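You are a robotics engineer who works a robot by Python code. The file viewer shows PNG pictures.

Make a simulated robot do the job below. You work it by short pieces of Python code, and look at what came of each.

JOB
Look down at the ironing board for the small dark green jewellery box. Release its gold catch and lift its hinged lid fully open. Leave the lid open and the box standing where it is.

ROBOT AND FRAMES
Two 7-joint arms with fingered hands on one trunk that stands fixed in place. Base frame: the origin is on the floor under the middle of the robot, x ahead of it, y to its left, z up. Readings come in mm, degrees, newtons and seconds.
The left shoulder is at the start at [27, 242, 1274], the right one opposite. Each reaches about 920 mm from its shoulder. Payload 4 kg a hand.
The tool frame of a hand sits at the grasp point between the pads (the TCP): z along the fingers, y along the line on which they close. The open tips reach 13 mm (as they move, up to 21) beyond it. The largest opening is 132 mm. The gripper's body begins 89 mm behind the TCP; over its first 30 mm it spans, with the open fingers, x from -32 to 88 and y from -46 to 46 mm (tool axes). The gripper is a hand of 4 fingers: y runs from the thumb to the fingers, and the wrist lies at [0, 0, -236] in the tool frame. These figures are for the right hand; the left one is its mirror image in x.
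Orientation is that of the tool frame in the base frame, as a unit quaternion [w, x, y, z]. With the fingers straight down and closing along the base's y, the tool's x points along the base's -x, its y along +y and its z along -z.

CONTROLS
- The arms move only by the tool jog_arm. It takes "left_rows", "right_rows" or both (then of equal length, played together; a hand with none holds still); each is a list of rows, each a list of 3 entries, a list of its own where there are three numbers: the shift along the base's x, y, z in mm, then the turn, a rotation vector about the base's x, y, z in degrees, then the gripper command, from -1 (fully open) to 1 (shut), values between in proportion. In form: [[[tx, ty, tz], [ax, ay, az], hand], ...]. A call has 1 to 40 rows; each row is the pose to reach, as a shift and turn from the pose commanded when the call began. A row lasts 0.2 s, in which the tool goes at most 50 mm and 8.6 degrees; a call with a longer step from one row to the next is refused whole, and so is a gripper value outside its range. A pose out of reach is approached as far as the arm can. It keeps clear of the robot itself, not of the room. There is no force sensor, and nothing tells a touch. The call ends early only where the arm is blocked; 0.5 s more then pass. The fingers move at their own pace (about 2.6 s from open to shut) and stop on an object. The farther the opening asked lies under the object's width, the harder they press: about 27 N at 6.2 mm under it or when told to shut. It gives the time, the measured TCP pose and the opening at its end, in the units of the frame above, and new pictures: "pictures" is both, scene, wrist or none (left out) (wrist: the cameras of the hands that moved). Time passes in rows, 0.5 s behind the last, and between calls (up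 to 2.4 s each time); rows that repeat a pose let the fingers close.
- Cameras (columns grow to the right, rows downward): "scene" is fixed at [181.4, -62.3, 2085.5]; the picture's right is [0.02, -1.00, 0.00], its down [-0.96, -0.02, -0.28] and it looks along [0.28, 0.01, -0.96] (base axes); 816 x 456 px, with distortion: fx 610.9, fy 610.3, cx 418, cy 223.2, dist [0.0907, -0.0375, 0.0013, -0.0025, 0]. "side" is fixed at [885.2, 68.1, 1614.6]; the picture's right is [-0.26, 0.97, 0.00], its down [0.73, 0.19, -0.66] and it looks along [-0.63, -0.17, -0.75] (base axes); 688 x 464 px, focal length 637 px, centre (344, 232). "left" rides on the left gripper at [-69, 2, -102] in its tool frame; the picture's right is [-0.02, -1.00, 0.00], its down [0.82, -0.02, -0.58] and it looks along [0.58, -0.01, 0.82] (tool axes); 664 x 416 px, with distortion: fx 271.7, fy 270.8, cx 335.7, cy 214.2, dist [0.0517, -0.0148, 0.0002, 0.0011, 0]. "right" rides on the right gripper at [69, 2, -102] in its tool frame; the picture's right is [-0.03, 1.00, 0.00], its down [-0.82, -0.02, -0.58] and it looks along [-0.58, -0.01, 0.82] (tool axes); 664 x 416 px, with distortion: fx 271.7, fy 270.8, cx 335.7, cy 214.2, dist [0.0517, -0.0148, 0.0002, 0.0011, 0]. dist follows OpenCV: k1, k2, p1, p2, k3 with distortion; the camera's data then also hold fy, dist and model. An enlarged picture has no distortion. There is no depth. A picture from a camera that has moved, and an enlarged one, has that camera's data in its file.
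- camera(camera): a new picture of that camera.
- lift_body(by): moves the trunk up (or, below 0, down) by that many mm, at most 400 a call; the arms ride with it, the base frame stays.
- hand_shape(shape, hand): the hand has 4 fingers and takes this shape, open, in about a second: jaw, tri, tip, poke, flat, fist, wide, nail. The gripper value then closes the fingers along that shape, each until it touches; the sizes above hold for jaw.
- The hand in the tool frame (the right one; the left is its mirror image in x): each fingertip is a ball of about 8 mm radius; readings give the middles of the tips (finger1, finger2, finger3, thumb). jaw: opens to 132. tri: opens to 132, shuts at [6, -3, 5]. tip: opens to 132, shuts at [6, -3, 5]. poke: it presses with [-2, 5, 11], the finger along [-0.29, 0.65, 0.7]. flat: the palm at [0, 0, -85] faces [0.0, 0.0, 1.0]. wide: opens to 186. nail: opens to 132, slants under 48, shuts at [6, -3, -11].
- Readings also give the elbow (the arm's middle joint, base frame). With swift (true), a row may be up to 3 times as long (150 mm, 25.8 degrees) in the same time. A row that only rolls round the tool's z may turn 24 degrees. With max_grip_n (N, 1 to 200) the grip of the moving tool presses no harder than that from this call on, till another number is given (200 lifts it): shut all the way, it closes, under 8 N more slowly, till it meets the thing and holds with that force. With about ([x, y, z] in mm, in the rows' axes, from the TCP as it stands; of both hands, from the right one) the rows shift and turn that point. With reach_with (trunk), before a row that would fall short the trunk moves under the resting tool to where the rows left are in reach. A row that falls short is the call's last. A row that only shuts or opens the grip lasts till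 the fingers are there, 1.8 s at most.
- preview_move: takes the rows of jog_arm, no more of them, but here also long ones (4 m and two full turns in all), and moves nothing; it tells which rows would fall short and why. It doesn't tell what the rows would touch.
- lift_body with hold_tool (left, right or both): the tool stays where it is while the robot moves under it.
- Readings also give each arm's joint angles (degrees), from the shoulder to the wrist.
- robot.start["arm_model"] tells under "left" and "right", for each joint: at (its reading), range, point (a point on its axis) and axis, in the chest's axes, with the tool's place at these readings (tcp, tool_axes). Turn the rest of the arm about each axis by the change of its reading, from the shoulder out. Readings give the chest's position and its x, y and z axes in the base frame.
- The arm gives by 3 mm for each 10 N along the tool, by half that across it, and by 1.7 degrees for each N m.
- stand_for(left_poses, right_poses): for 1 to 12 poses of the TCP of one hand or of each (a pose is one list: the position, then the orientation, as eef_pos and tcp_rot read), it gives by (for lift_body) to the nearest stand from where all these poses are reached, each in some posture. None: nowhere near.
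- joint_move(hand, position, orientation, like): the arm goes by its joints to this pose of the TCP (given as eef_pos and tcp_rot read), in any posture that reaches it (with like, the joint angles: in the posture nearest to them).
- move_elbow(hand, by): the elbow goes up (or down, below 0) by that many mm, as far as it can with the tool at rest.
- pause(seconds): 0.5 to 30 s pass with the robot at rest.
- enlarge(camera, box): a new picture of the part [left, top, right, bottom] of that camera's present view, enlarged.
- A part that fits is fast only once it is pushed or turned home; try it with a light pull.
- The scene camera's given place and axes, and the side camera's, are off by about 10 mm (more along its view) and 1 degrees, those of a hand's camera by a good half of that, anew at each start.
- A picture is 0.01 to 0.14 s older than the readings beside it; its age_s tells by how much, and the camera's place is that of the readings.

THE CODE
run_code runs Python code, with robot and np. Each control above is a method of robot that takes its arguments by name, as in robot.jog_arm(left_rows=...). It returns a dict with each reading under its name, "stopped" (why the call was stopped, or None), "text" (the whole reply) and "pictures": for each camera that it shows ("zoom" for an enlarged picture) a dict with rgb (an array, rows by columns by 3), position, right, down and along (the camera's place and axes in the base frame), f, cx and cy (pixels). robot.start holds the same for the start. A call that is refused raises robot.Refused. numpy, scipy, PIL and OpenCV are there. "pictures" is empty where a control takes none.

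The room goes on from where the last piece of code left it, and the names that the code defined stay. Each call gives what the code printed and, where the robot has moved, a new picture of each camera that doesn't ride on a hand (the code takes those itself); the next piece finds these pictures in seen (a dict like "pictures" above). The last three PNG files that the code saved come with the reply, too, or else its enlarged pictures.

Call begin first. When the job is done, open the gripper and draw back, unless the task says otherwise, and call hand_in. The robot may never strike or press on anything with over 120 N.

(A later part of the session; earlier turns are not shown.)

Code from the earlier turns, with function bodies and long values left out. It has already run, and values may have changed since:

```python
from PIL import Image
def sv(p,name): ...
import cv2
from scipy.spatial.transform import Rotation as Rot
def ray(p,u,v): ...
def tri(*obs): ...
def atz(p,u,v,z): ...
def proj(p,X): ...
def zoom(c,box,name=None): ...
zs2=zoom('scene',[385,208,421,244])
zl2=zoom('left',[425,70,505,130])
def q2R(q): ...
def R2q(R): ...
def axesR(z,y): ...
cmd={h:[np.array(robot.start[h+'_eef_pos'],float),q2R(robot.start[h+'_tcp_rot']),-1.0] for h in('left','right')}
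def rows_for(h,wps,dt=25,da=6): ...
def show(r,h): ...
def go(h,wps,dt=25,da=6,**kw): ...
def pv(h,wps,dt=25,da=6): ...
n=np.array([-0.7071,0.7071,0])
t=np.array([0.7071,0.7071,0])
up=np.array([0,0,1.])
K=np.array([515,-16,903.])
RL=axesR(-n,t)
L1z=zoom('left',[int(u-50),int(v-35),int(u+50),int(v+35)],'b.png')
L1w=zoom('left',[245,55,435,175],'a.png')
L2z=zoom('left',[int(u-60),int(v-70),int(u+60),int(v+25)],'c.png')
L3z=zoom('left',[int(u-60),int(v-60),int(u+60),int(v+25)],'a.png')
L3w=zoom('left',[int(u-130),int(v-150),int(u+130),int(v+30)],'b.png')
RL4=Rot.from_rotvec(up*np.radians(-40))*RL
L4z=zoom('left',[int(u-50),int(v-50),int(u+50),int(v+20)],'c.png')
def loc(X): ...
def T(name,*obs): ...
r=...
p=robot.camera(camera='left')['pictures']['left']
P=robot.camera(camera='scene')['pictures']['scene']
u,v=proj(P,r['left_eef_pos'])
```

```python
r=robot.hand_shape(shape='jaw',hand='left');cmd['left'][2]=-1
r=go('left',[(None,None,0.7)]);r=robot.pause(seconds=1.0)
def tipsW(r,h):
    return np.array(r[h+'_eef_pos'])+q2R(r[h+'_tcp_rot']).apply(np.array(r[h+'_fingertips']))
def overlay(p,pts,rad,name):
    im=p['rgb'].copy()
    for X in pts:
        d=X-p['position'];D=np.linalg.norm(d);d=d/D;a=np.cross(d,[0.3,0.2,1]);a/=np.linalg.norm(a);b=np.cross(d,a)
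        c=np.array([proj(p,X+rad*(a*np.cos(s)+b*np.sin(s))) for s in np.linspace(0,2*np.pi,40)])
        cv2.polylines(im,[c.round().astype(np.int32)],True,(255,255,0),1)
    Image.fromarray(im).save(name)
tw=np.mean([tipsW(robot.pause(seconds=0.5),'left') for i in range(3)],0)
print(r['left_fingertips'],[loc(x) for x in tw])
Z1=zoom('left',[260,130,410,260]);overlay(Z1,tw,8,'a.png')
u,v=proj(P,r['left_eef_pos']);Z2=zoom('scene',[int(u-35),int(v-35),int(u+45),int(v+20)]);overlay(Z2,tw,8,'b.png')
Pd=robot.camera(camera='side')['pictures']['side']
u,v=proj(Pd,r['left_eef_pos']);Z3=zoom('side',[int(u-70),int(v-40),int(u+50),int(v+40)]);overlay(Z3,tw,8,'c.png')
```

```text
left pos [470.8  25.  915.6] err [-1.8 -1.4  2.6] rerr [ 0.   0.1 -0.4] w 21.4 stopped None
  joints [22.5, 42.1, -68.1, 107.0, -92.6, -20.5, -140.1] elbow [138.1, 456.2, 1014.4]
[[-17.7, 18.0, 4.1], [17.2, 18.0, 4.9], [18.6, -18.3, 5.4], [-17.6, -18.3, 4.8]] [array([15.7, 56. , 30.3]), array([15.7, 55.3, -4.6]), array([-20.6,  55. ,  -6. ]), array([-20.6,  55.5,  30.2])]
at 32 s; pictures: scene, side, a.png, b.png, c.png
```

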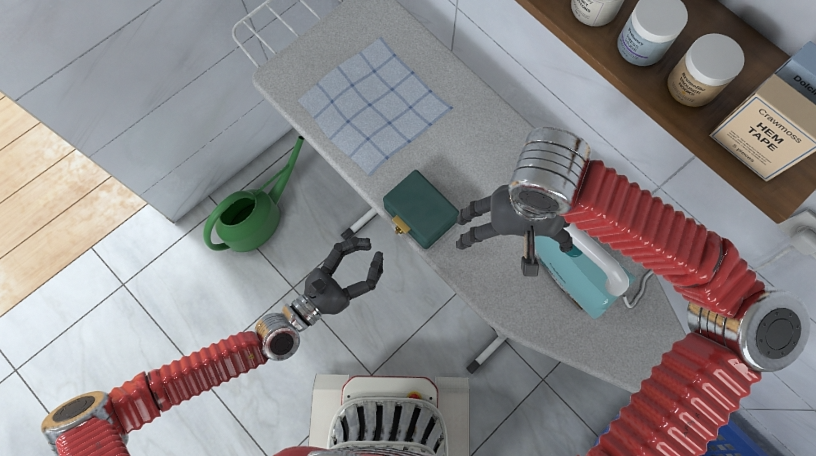

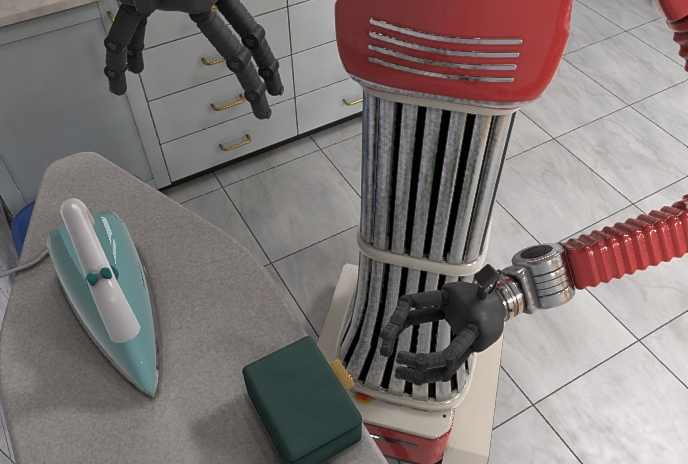

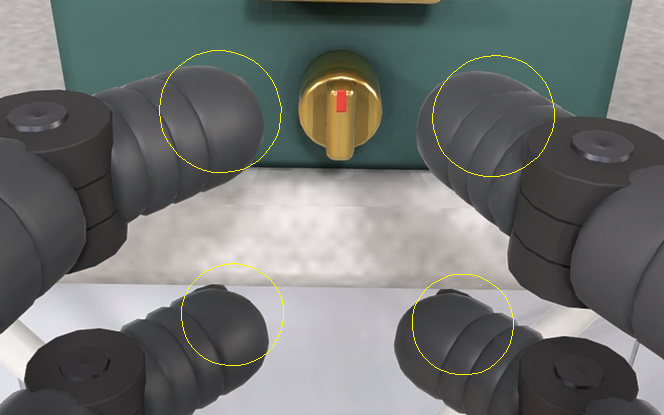

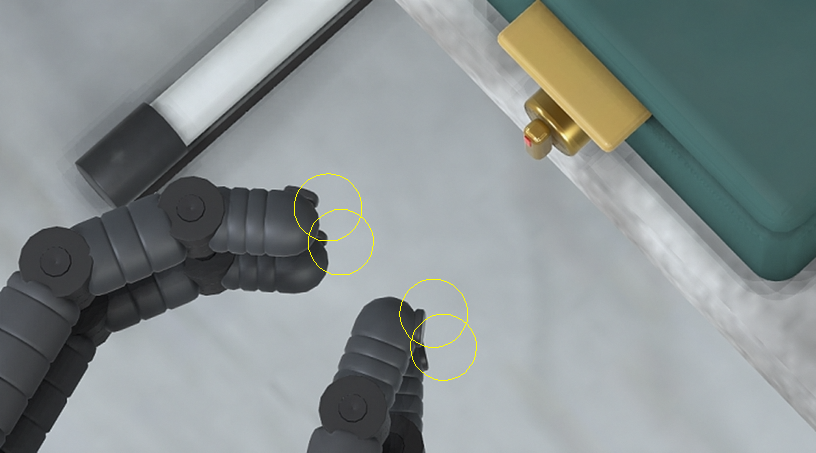

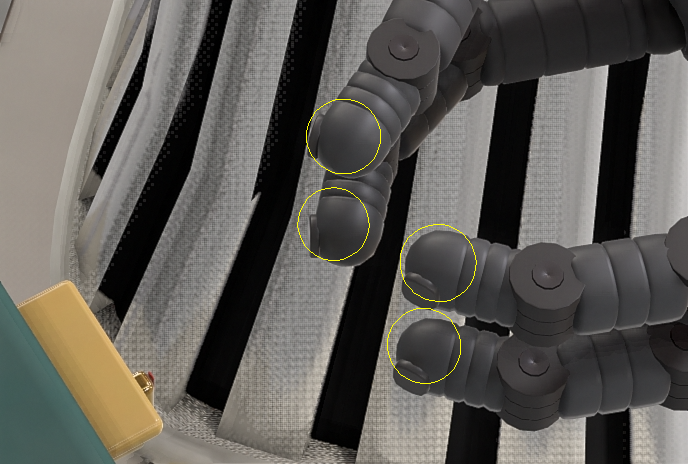

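```python
from scipy.optimize import least_squares
def corr(p,c):
    B=np.c_[p['right'],p['down'],p['along']];q=dict(p)
    q['position']=p['position']+B@c[:3];B2=B@Rot.from_rotvec(np.radians(c[3:6])).as_matrix()
    q['right'],q['down'],q['along']=B2.T;return q
def pj(p,X):
    q=X-p['position'];return np.array([p['cx']+p['f']*(q@p['right'])/(q@p['along']),p['cy']+p['f']*(q@p['down'])/(q@p['along'])]),(q@p['along'])/p['f']
rr=robot.pause(seconds=0.5)
nom=np.array([[-18,18.2,5],[18,18.2,5],[18,-18.2,5],[-18,-18.2,5]])
tw=np.array(rr['left_eef_pos'])+q2R(rr['left_tcp_rot']).apply(nom)
known=[(0,Z1,tw[0],(203,127)),(0,Z1,tw[3],(477,132)),(0,Z1,tw[1],(218,339)),(0,Z1,tw[2],(445,343)),
 (1,Z2,tw[0],(286,222)),(1,Z2,tw[3],(390,331)),(1,Z2,tw[1],(296,260)),(2,Z3,tw[0],(438,268)),(2,Z3,tw[3],(347,141)),(2,Z3,tw[2],(346,232)),(2,Z3,tw[1],(425,354))]
feat={'red':[(0,L1z,356,156),(0,L2z,346,264),(0,L3z,353,259),(0,L4z,322,239),(0,zl2,218,269),(0,Z1,341,101),(1,Z2,528,141),(1,zs2,316,302),(2,Z3,152,377)],
'disc':[(0,L1z,355,182),(0,L2z,345,283),(0,L3z,352,255),(0,L4z,284,266),(0,Z1,340,110)],
'wingbot':[(0,L1z,354,251),(0,L2z,344,352),(0,L3z,351,320),(0,L4z,319,341),(0,Z1,340,158)],
'lipL':[(0,L2z,200,95),(0,L3z,213,107),(0,L4z,133,80),(0,zl2,241,168),(1,zs2,271,148),(1,Z2,499,38),(2,Z3,162,426)],
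'lipR':[(0,L2z,498,100),(0,L3z,500,110),(0,L4z,401,18),(0,zl2,367,351),(1,zs2,439,319),(1,Z2,611,151),(2,Z3,71,281)],
'lipLroot':[(0,L2z,211,51),(0,L3z,221,39),(0,L4z,68,30),(0,zl2,320,100),(1,zs2,331,88)],
'FLb':[(0,L1w,88,343),(0,L3w,165,334)],'FRb':[(0,L1w,556,350),(0,L3w,515,338)],
'FLt':[(0,L1w,61,175),(0,L3w,141,230)],'FRt':[(0,L1w,590,185),(0,L3w,543,237)],
'BL':[(0,L1w,130,45),(0,L3w,197,79)],'BR':[(0,L1w,522,53),(0,L3w,487,84)]}
names=list(feat);X0=np.array([tri(*[o[1:] for o in feat[k]])[0] for k in names])
def res(x):
    C=x[:18].reshape(3,6);X=x[18:].reshape(-1,3);o=[]
    for c,p,Xk,uv in known:
        q,s=pj(corr(p,C[c]),Xk);o+=list((q-uv)*s/0.5)
    for k,Xk in zip(names,X):
        for c,p,u,v in feat[k]:
            q,s=pj(corr(p,C[c]),Xk);o+=list((q-[u,v])*s/0.7)
    o+=list((C/np.array([[4,4,4,.5,.5,.5],[8,8,12,.8,.8,.8],[8,8,12,.8,.8,.8]])).ravel())
    return np.array(o)
sol=least_squares(res,np.r_[np.zeros(18),X0.ravel()]);CC=sol.x[:18].reshape(3,6);print(CC.round(2),np.sqrt(np.mean(sol.fun**2)))
FX=dict(zip(names,sol.x[18:].reshape(-1,3)))
for k in names: print(k,FX[k].round(1),loc(FX[k]))
print(sol.fun.round(1))
```

```text
[[  2.68  -5.05   1.71  -1.05  -0.25   0.42]
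 [  1.24  -2.52   0.25   0.09   0.43  -0.06]
 [  3.52   2.95 -10.93   0.44  -0.38   0.02]] 0.6176353848742288
red [515.  -21.8 909.3] [-4.1 -4.1  6.3]
disc [520.  -27.  903.1] [ -4.2 -11.3   0.1]
wingbot [515.5 -22.5 895.5] [-4.2 -4.9 -7.5]
lipL [535.3 -14.4 928.8] [ 15.5 -13.2  25.8]
lipR [507.5 -42.  928.9] [-23.7 -13.1  25.9]
lipLroot [544.7 -23.8 930.7] [ 15.5 -26.5  27.7]
FLb [575.3   4.6 881.2] [ 57.2 -28.1 -21.8]
FRb [487.3 -82.5 881.4] [-66.6 -27.4 -21.6]
FLt [582.3   1.8 922. ] [ 60.1 -35.   19. ]
FRt [489.5 -88.9 922. ] [-69.5 -33.5  19. ]
BL [635.9 -59.9 938.4] [  54.5 -116.5   35.4]
BR [ 551.  -143.8  938.2] [ -64.9 -115.8   35.2]
[-0.9  0.2 -0.  -0.1 -0.2 -0.8  1.8 -1.4 -0.2  0.   0.  -0.5  0.2  0.1
  0.4  0.9  0.4  1.1 -2.2 -1.3  1.7 -0.2 -1.2 -0.3  0.5  0.  -0.5 -0.2
  0.3 -0.2 -0.1 -0.3  0.5  0.   0.1  0.3  0.2  0.6 -0.1  0.2 -1.2 -0.5
  0.6  0.1 -0.3 -0.7  0.4  0.1  0.7  0.9 -1.  -0.3  0.7  0.1 -0.2 -0.1
 -0.   0.1  0.6  0.2  0.3 -0.2 -0.6  0.2 -0.1  0.7  0.8  0.3 -0.1 -0.4
 -0.4  0.1 -0.1 -0.5  0.4 -0.4 -0.9  0.1  0.4  0.3 -0.1 -0.2  0.5 -0.
 -0.4  0.1 -0.4 -0.2 -0.3  0.  -0.9  0.  -0.7  1.   1.3  1.8  0.  -0.2
 -0.4 -0.   0.4  0.  -0.3  0.   0.3 -0.  -0.7 -0.1  0.7  0.1 -0.1  0.
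  0.1 -0.  -0.9 -0.1  0.9  0.1 -0.3  0.   0.3 -0.   0.7 -1.3  0.4 -2.1
 -0.5  0.8  0.2 -0.3  0.   0.1  0.5 -0.1  0.4  0.4 -0.9  0.5 -0.5  0. ]
at 33 s; pictures: scene, side
```

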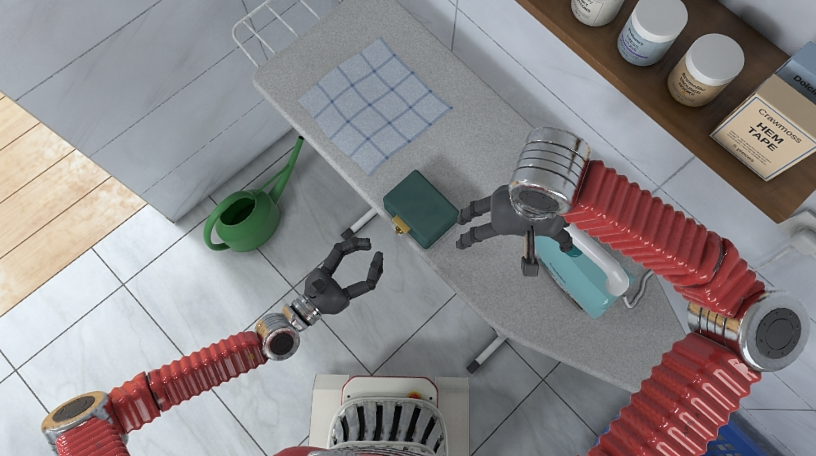

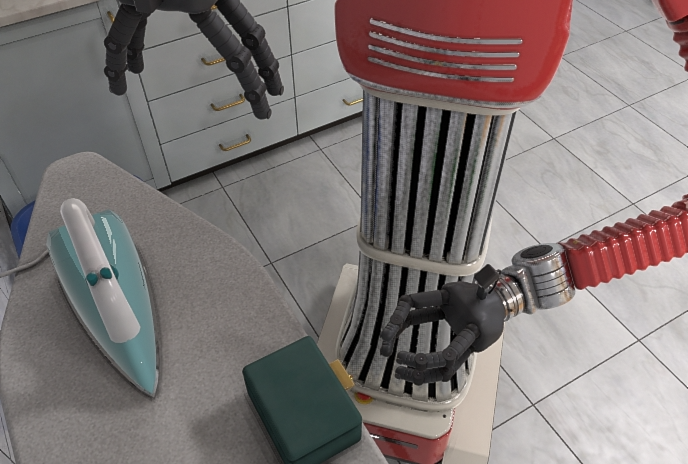

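```python
def W(a,b,c): return K+a*t+b*n+c*up
def rot(ax,deg): return Rot.from_rotvec(np.array(ax)*np.radians(deg))
RP=rot(t,5)*RL
if RP.apply([0,0,1])[2]<0: RP=rot(t,-5)*RL
print(RP.as_matrix().round(2))
PIN=np.array([18,0,5.])
def pose(pt,roll=0,R0=None,pin=PIN):   # roll>0 = clockwise seen from the front
    R=rot(-n,roll)*(RP if R0 is None else R0); return pt-R.apply(pin),R
def meas(r,h='left',pin=PIN): return np.array(r[h+'_eef_pos'])+q2R(r[h+'_tcp_rot']).apply(pin)
p_,R_=pose(W(-4.2,15,0))
r=go('left',[(p_,R_,0.8),(None,None,None)],dt=15)
print(loc(meas(r)))
for s in (1,-1):
    pv('left',[(*pose(W(-4.2,-3.5,0),s*a),None) for a in range(0,101,10)],da=8)
Za=zoom('left',[260,150,410,280]);overlay(corr(Za,CC[0]),tipsW(r,'left'),8,'a.png')
```

```text
[[ 0.06  0.71  0.7 ]
 [-0.06  0.71 -0.7 ]
 [-1.    0.    0.09]]
left pos [496.   -5.4 921.3] err [-0.8 -1.7  0.8] rerr [ 0.   0.1 -0.3] w 13.8 stopped None
  joints [26.7, 36.1, -71.0, 99.9, -101.9, -24.6, -130.5] elbow [166.5, 427.8, 1005.5]
[-6.  14.4  0.8]
21 left hand would fall short: row 21 (row 21: joint 5, 7 at its end (1 is at the shoulder); short by 2.0 mm and 5.0 degrees; another posture of the arm reaches the last pose; with reach_with the robot looks for a place from which the rows are in reach)
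left fingertips at the last pose, as now bent (base frame): [[485.0, -47.0, 910.0], [512.0, -23.0, 916.0], [515.0, -20.0, 891.0], [489.0, -43.0, 884.0]]
21 every row is in reach
left fingertips at the last pose, as now bent (base frame): [[535.0, 3.0, 886.0], [512.0, -23.0, 892.0], [515.0, -20.0, 917.0], [538.0, 7.0, 912.0]]
at 34 s; pictures: scene, side, a.png
```

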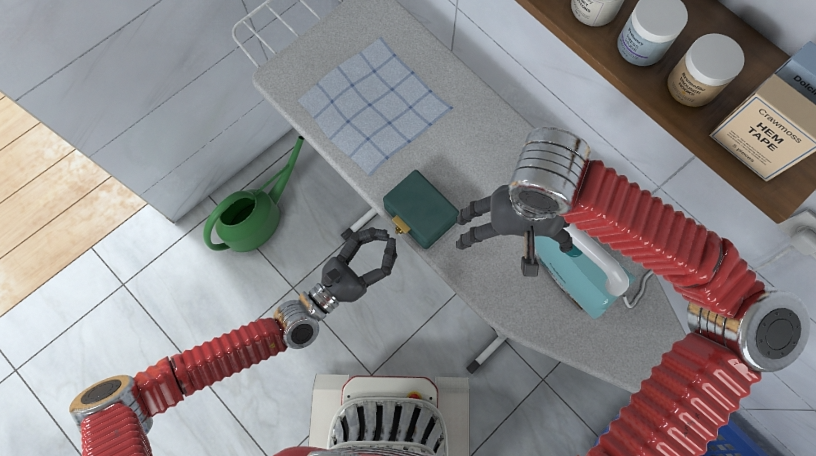

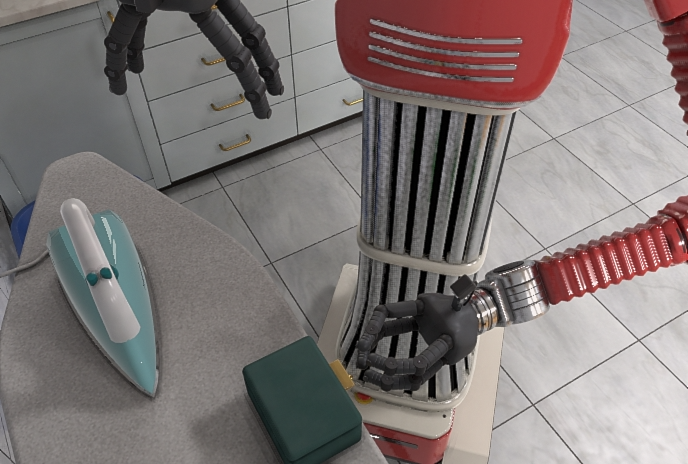

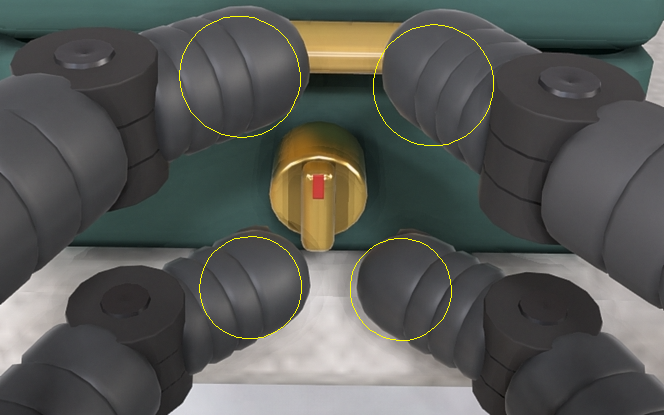

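```python
off=np.zeros(3)
def servo(pt,roll,g=None,it=2,dt=5,**kw):
    global off
    for i in range(it):
        p_,R_=pose(pt,roll)
        r=go('left',[(p_+off,R_,g),(None,None,None)],dt=dt,da=3,**kw)
        e=pt-meas(r);print('   pinch',loc(meas(r)))
        if np.linalg.norm(e)<0.6:break
        off=off+e*0.9
    return r
def look(r,tag=''):
    global Za,Zb,Zc
    Za=zoom('left',[275,165,400,280]);sv(Za,'a.png')
    Zb=zoom('scene',[372,200,428,256]);sv(Zb,'b.png')
    Zc=zoom('side',[310,335,410,405]);sv(Zc,'c.png')
    print('tips',[loc(x) for x in tipsW(r,'left')])
off=W(-4.2,15,0)-meas(r)
r=servo(W(-4.2,6,0),0)
r=servo(W(-4.2,-1.5,0),0,it=1)
look(r)
```

```text
left pos [504.   -8.8 919.9] err [ 0.  -0.4  0.2] rerr [-0.1  0.1 -0.2] w 13.9 stopped None
  joints [27.5, 35.1, -71.1, 98.4, -102.3, -24.3, -129.8] elbow [170.5, 422.7, 1002.3]
   pinch [-2.8  6.3 -0.6]
left pos [503.2 -11.5 920.6] err [-0.1 -2.   0.4] rerr [-0.1  0.1 -0.4] w 13.9 stopped None
  joints [27.3, 34.9, -70.9, 98.5, -102.0, -24.2, -130.2] elbow [170.6, 419.2, 999.9]
   pinch [-5.2  5.   0.1]
left pos [508.1 -14.5 921.4] err [-0.5 -1.   1.3] rerr [ 0.   0.1 -0.3] w 13.9 stopped None
  joints [28.0, 34.0, -70.9, 97.5, -102.0, -23.8, -130.0] elbow [173.9, 416.4, 999.6]
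   pinch [-3.9 -0.6  0.9]
tips [array([10.5,  2.5, 37.2]), array([ 9.9, -0.7,  0.7]), array([-18.5,  -0.7,   1.1]), array([-18.6,   2.3,  37.2])]
at 36 s; pictures: scene, side, a.png, b.png, c.png
```

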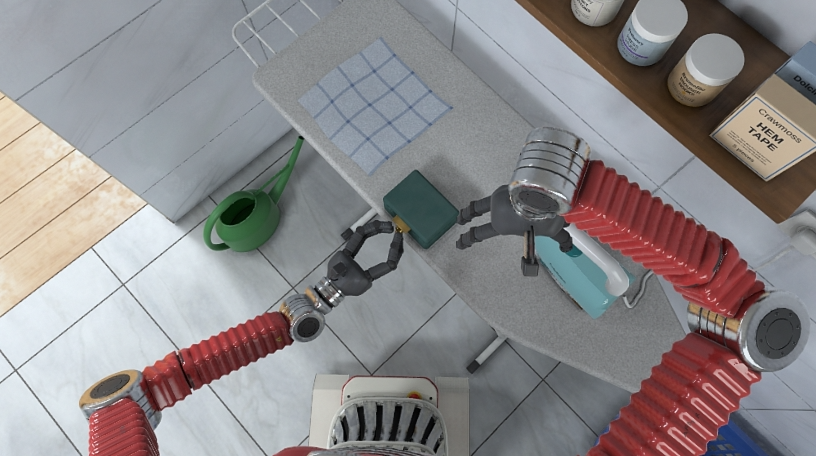

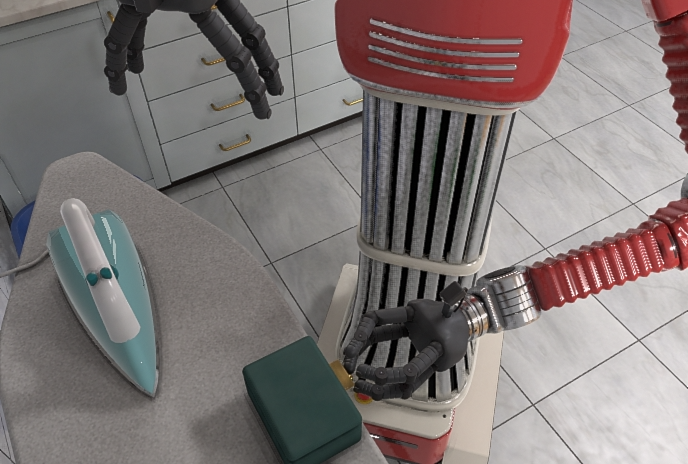

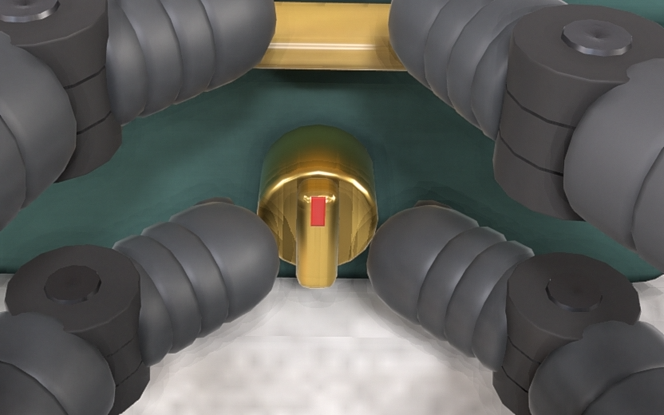

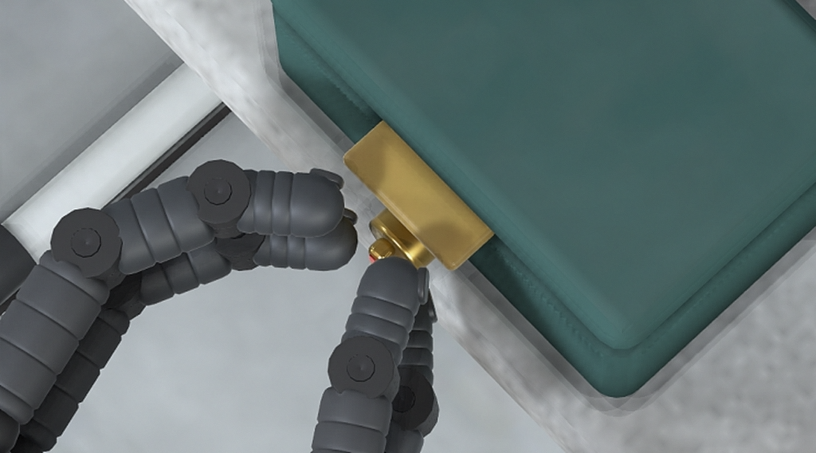

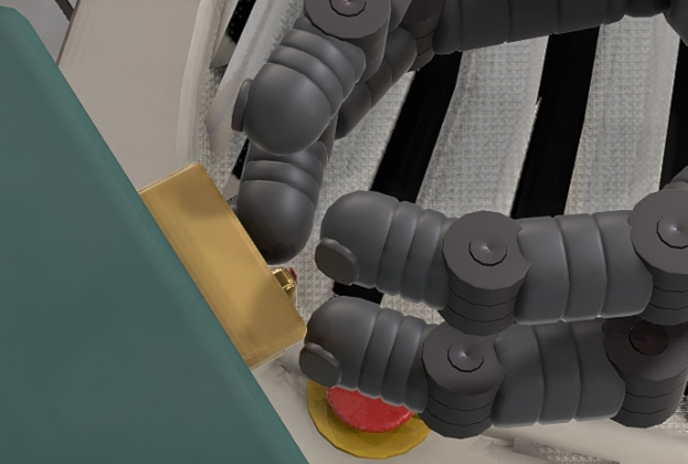

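```python
r=servo(W(-3.7,-5.0,-0.3),0,it=1)
sv(zoom('left',[275,165,400,280]),'pre.png')
r=go('left',[(None,None,1.0)],max_grip_n=10);r=robot.pause(seconds=1.0);show(r,'left');print(loc(meas(r)))
look(r)
```

```text
left pos [511.5 -18.9 920. ] err [-0.3 -2.5  1. ] rerr [-0.1  0.1 -0.4] w 13.9 stopped None
  joints [28.3, 33.5, -71.0, 96.8, -102.2, -23.8, -129.6] elbow [178.2, 412.9, 1001.1]
   pinch [-4.6 -6.1 -0.5]
left pos [511.6 -19.  919.8] err [-0.2 -2.6  0.8] rerr [ 0.   0.1 -0.3] w 1.4 stopped None
  joints [28.3, 33.4, -70.9, 96.8, -102.1, -23.7, -129.8] elbow [178.2, 412.9, 1001.1]
left pos [511.7 -19.  919.8] err [-0.1 -2.6  0.8] rerr [ 0.   0.1 -0.5] w 1.4 stopped None
  joints [28.3, 33.4, -71.0, 96.8, -102.1, -23.7, -129.7] elbow [178.2, 412.9, 1001.1]
[-4.5 -6.3 -0.7]
tips [array([ 1.2, -2.6, 35. ]), array([ 5.4, -7.3, -0.7]), array([-14.4,  -6.9,  -0.7]), array([-10.4,  -2.6,  34.7])]
at 39 s; pictures: scene, side, a.png, b.png, c.png
```

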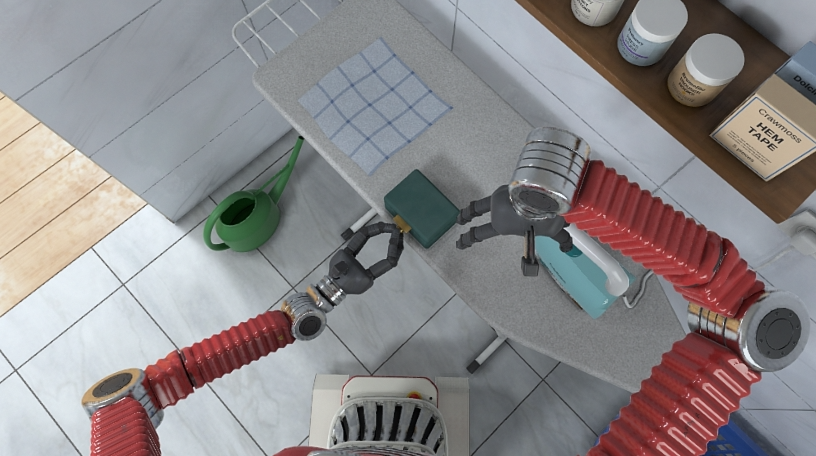

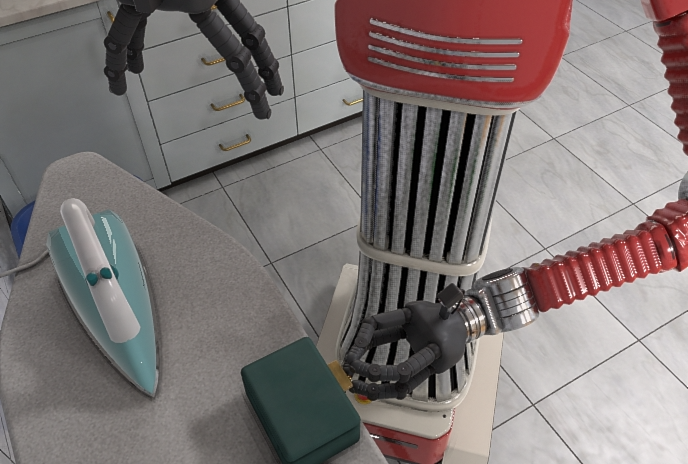

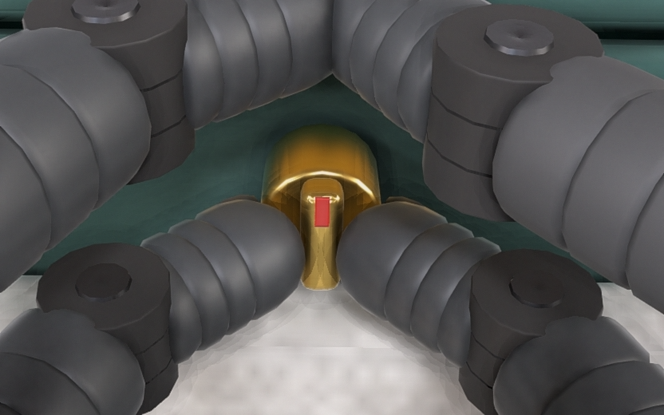

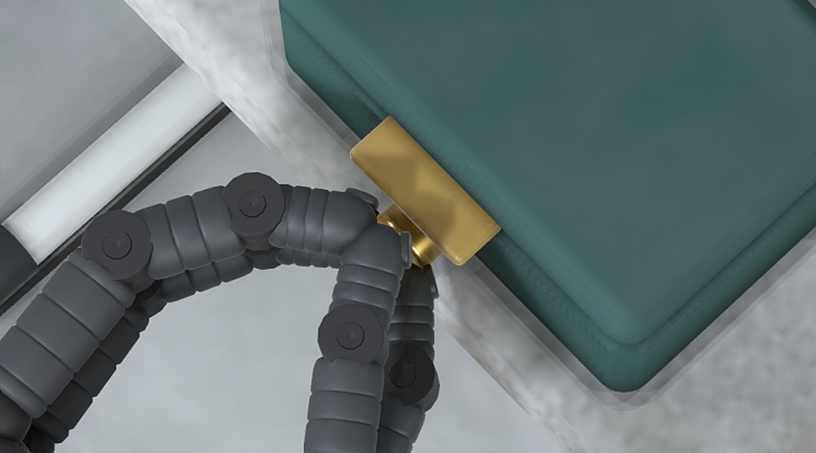

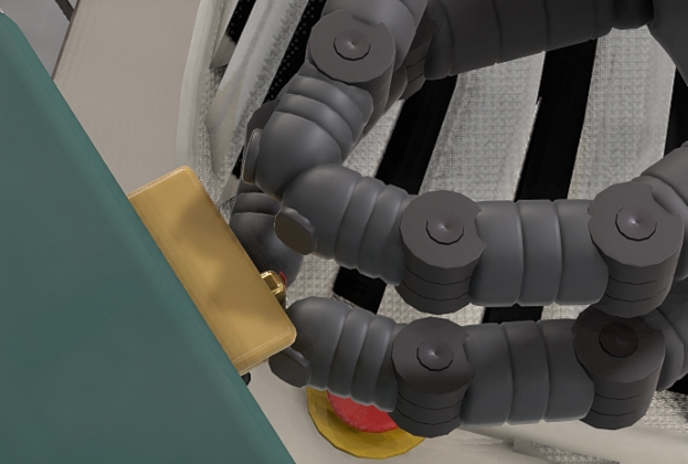

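```python
PV=W(-3.7,-5.0,-0.3)+off
roll=0
def turn(to,step=2.5):
    global roll
    k=int(np.ceil(abs(to-roll)/step))
    r=go('left',[(*pose(PV,a),1.0) for a in np.linspace(roll,to,k+1)[1:]],da=8);roll=to
    print('pinch',loc(meas(r)));return r
r=turn(15);look(r)
```

```text
left pos [507.4 -20.2 919.9] err [-1.1 -1.8  1.3] rerr [-0.   0.1 -0.2] w 1.4 stopped None
  joints [27.5, 33.4, -69.9, 96.9, -105.4, -22.1, -142.0] elbow [175.1, 410.3, 1001.5]
pinch [-3.9 -4.1 -0. ]
tips [array([-7.5, -0.3, 36. ]), array([ 5.7, -5.1,  2.5]), array([-13.4,  -4.8,  -2.6]), array([-18.7,  -0.4,  32.7])]
at 41 s; pictures: scene, side, a.png, b.png, c.png
```

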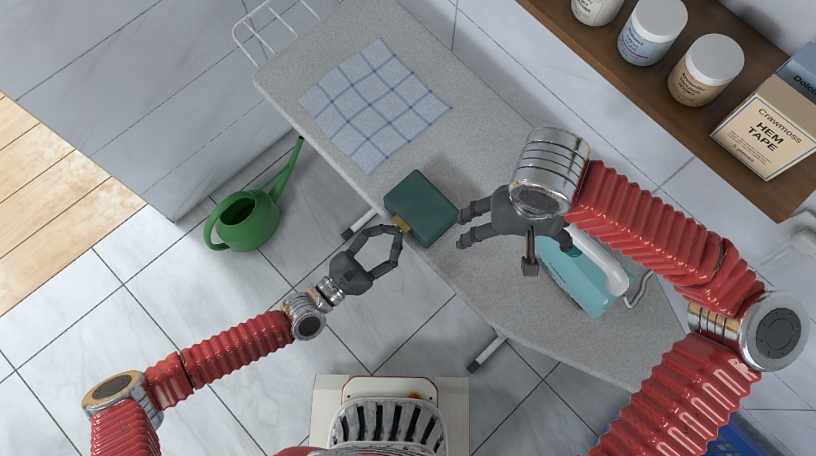

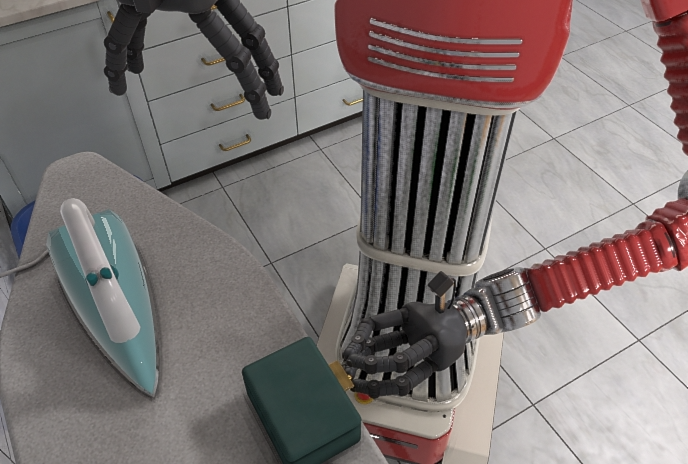

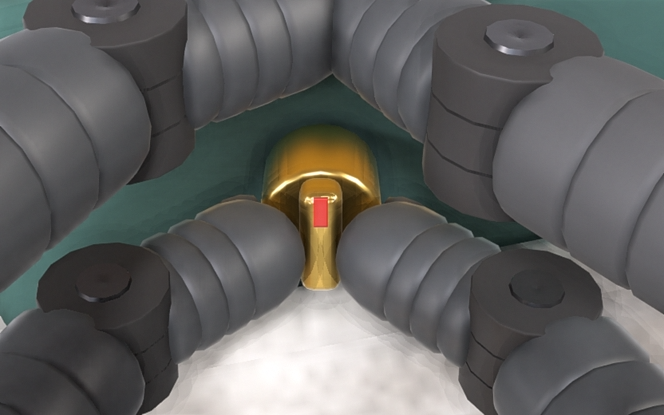

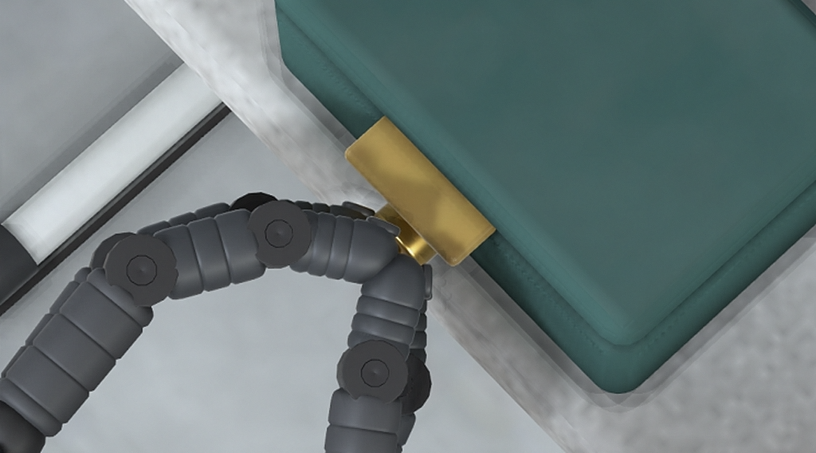

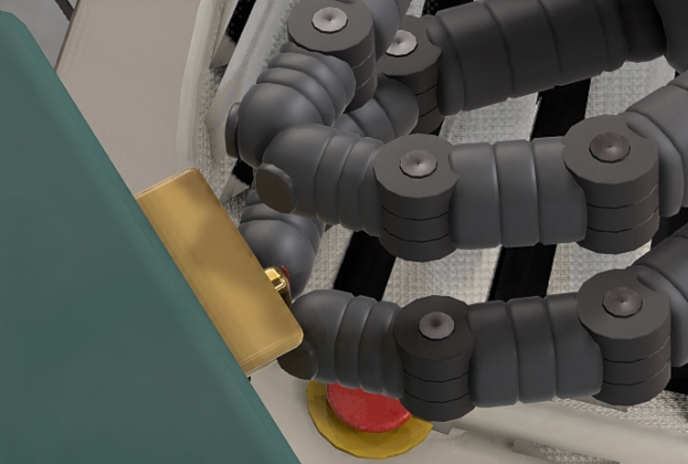

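```python
r=turn(50);look(r)
```

```text
left pos [502.3 -25.3 915.7] err [ 0.1 -0.7  2.7] rerr [ 0.1  0.2 -0.3] w 1.4 stopped None
  joints [21.8, 31.3, -61.3, 96.8, -122.5, -13.8, -164.4] elbow [148.3, 403.2, 981.9]
pinch [-2.2 -4.2  1.4]
tips [array([-25.8,  -0.3,  28.8]), array([ 4.2, -5.1,  9. ]), array([-8.5, -4.8, -6.2]), array([-33.1,  -0.4,  19.7])]
at 44 s; pictures: scene, side, a.png, b.png, c.png
```

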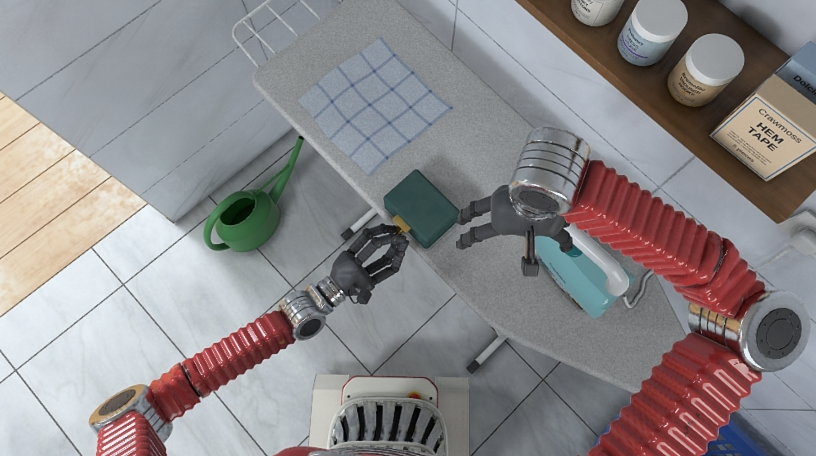

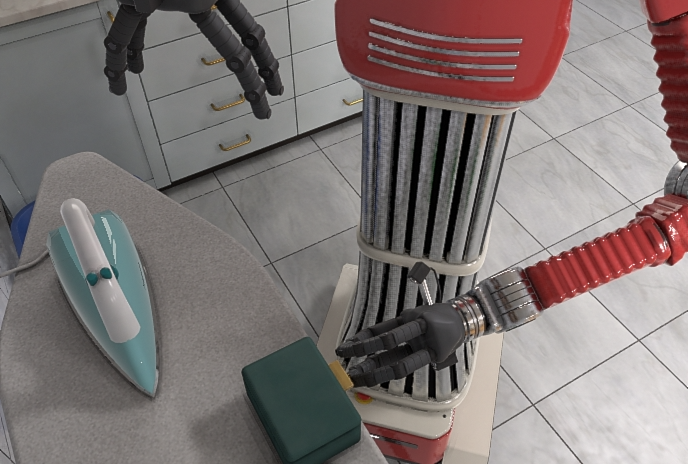

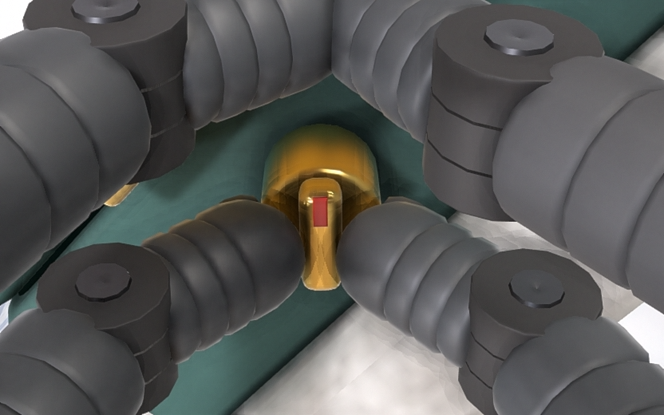

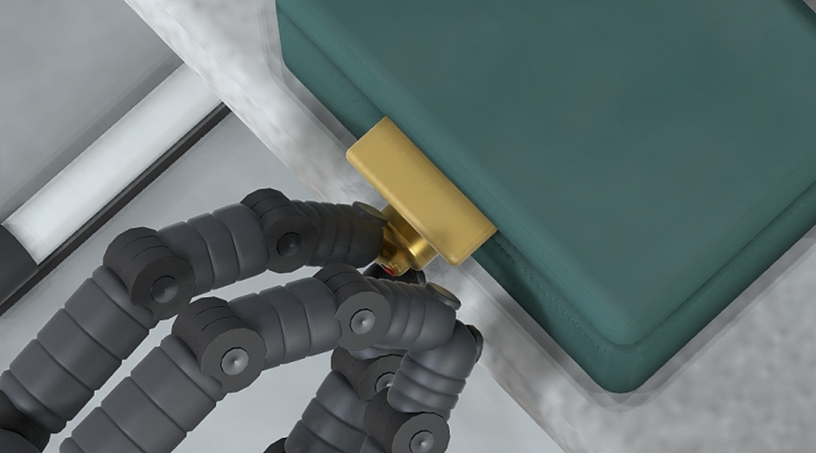

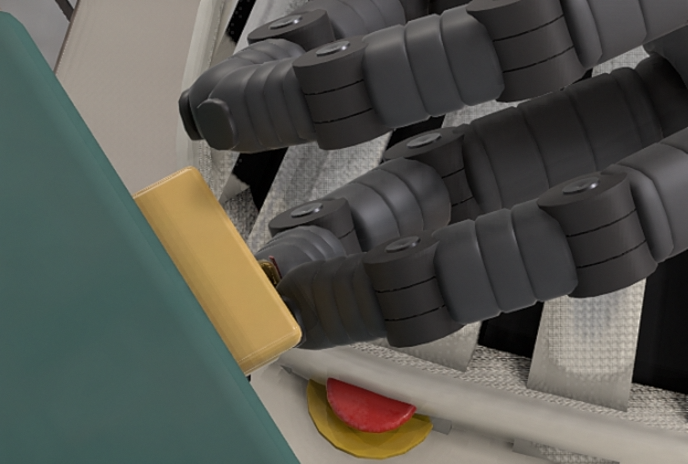

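```python
r=turn(75);look(r)
```

```text
left pos [498.6 -27.6 907.4] err [-1.1 -0.5  1.1] rerr [ 0.4 -0.1 -0.1] w 1.4 stopped None
  joints [17.7, 29.2, -55.3, 97.1, -141.7, -8.1, -173.6] elbow [131.4, 392.1, 970.8]
pinch [-2.9 -3.2 -0.1]
tips [array([-36. ,   0.7,  14.5]), array([-0.4, -4.1,  9.5]), array([-5.4, -3.8, -9.7]), array([-38.6,   0.6,   3.2])]
at 46 s; pictures: scene, side, a.png, b.png, c.png
```

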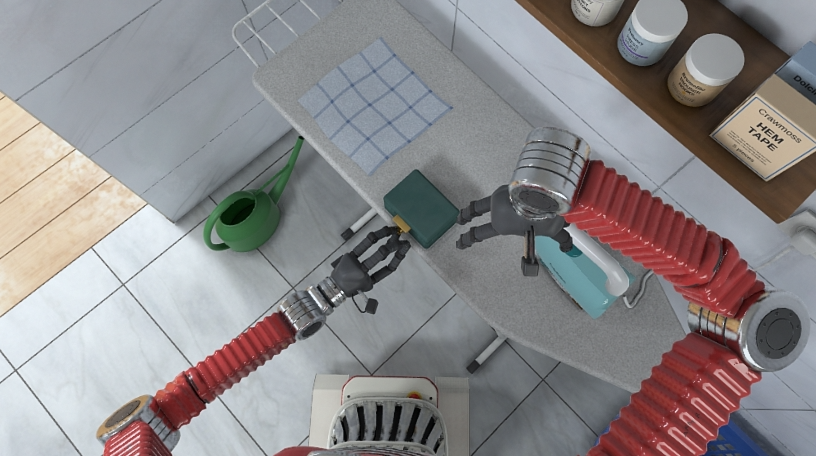

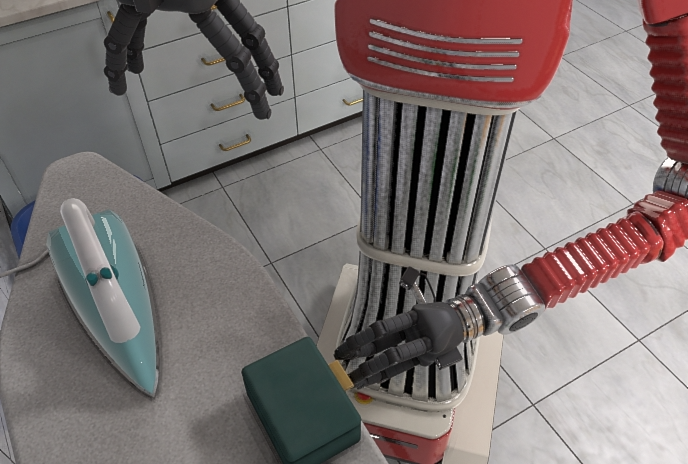

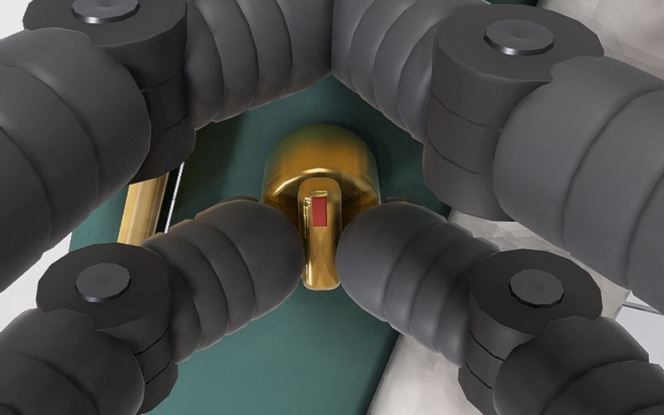

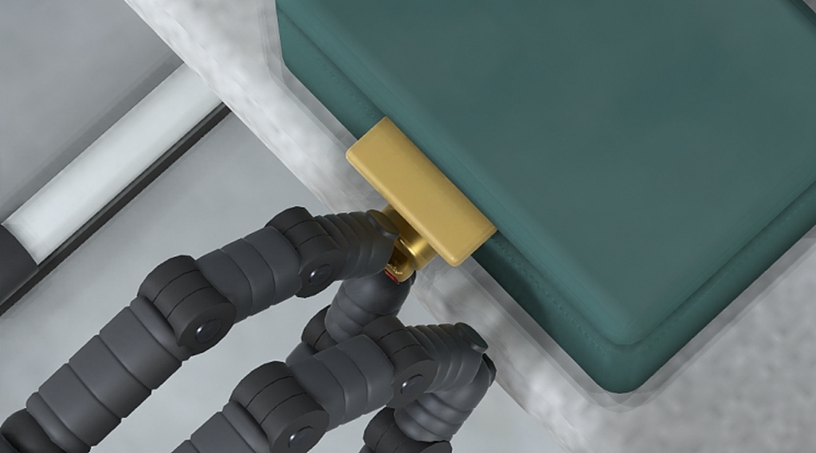

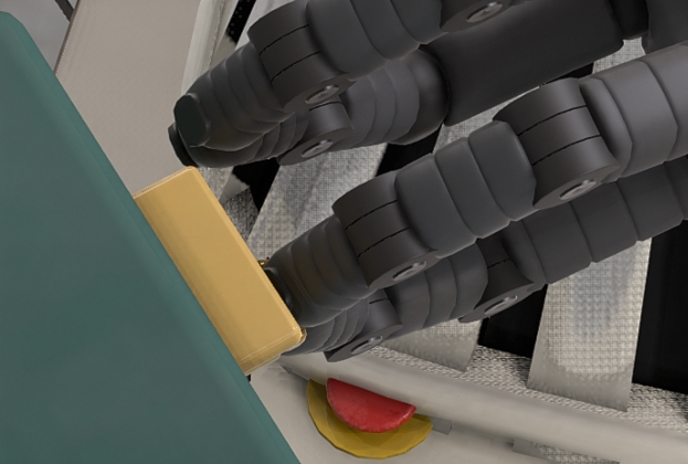

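```python
r=turn(89,step=2);look(r)
sv(robot.camera(camera='left')['pictures']['left'],'c.png')
```

```text
left pos [498.7 -29.  903. ] err [-0.6 -1.5  1. ] rerr [ 0.  -0.1 -0.1] w 1.4 stopped None
  joints [16.2, 28.2, -52.9, 97.1, -156.7, -6.2, -173.6] elbow [128.6, 387.8, 966.3]
pinch [-3.2 -4.3 -0.3]
tips [array([-38.8,  -0.3,   6. ]), array([-3.1, -5.2,  9.6]), array([ -3.4,  -5. , -10.2]), array([-38.7,  -0.5,  -5.6])]
at 48 s; pictures: scene, side, a.png, b.png, c.png
```

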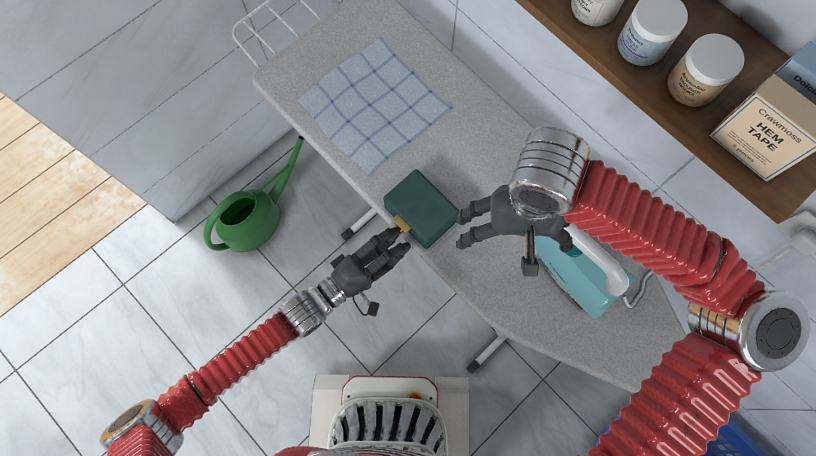

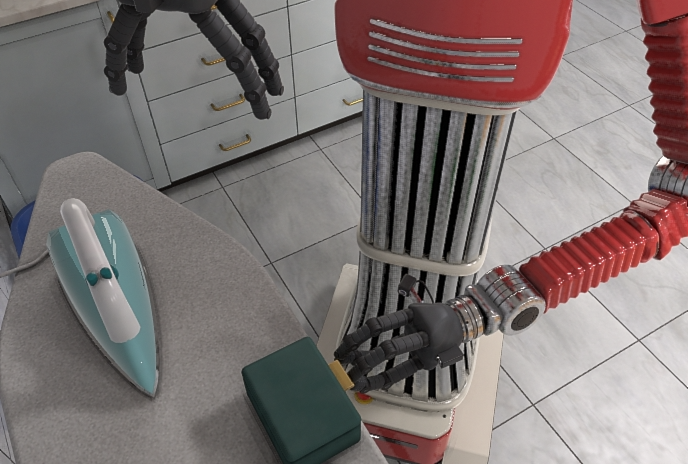

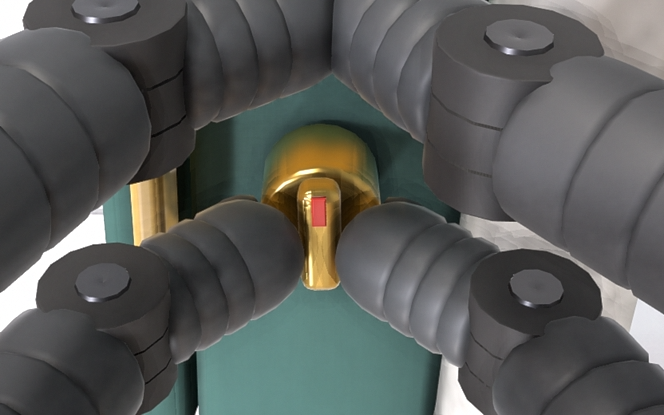

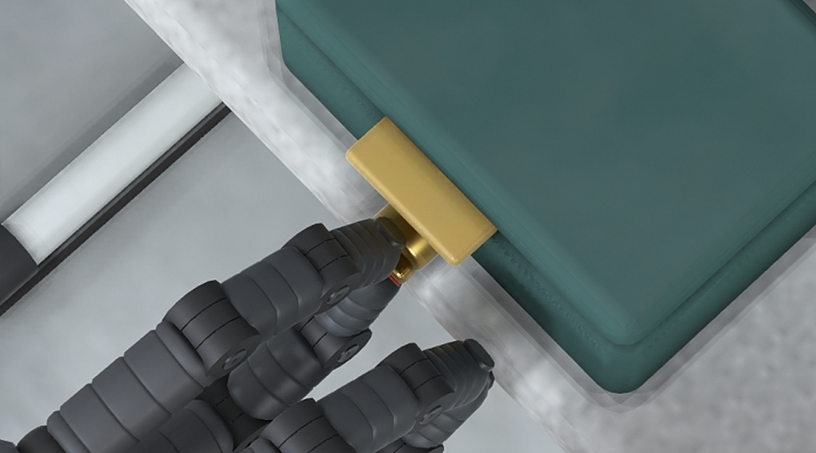

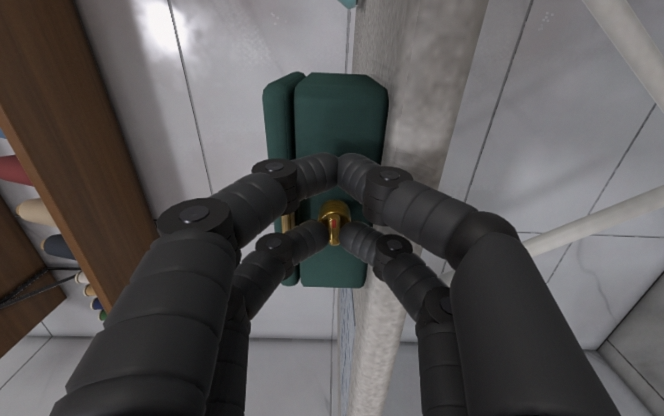

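```python
r=go('left',[(None,None,0.87),(None,None,None),(None,None,None)])
print([loc(x) for x in tipsW(r,'left')])
r=go('left',[(cmd['left'][0]+n*8,None,None),(cmd['left'][0]+n*16,None,None),(cmd['left'][0]+n*40,None,None)],dt=8)
r=go('left',[(*pose(W(-4,45,10),0),0.6)])
r=robot.pause(seconds=1)
p=robot.camera(camera='left')['pictures']['left'];sv(p,'c.png')
sv(zoom('left',[255,90,425,230]),'a.png')
sv(zoom('scene',[360,155,480,265]),'b.png')
```

```text
left pos [498.2 -29.  903.3] err [-1.1 -1.5  1.3] rerr [ 0.1  0.  -0.2] w 9.5 stopped None
  joints [16.1, 28.3, -52.9, 97.3, -156.8, -6.1, -173.6] elbow [126.3, 387.5, 968.4]
[array([-39. ,   0. ,  12.3]), array([-3.5, -4.1, 13.4]), array([ -3.6,  -3.3, -12.9]), array([-39.9,  -0.6, -11.5])]
left pos [470.7   0.  903.3] err [-0.3 -0.8  1.3] rerr [ 0.1  0.  -0.2] w 9.5 stopped None
  joints [11.3, 33.1, -50.9, 102.5, -157.3, -7.2, -173.5] elbow [96.9, 416.6, 972.4]
left pos [474.4  16.3 931.6] err [-1.3 -1.3  1.1] rerr [ 0.2  0.2 -0.4] w 26.9 stopped None
  joints [13.2, 36.3, -54.8, 105.6, -117.3, -14.7, -122.3] elbow [102.7, 429.4, 984.8]
at 55 s; pictures: scene, side, c.png, a.png, b.png
```

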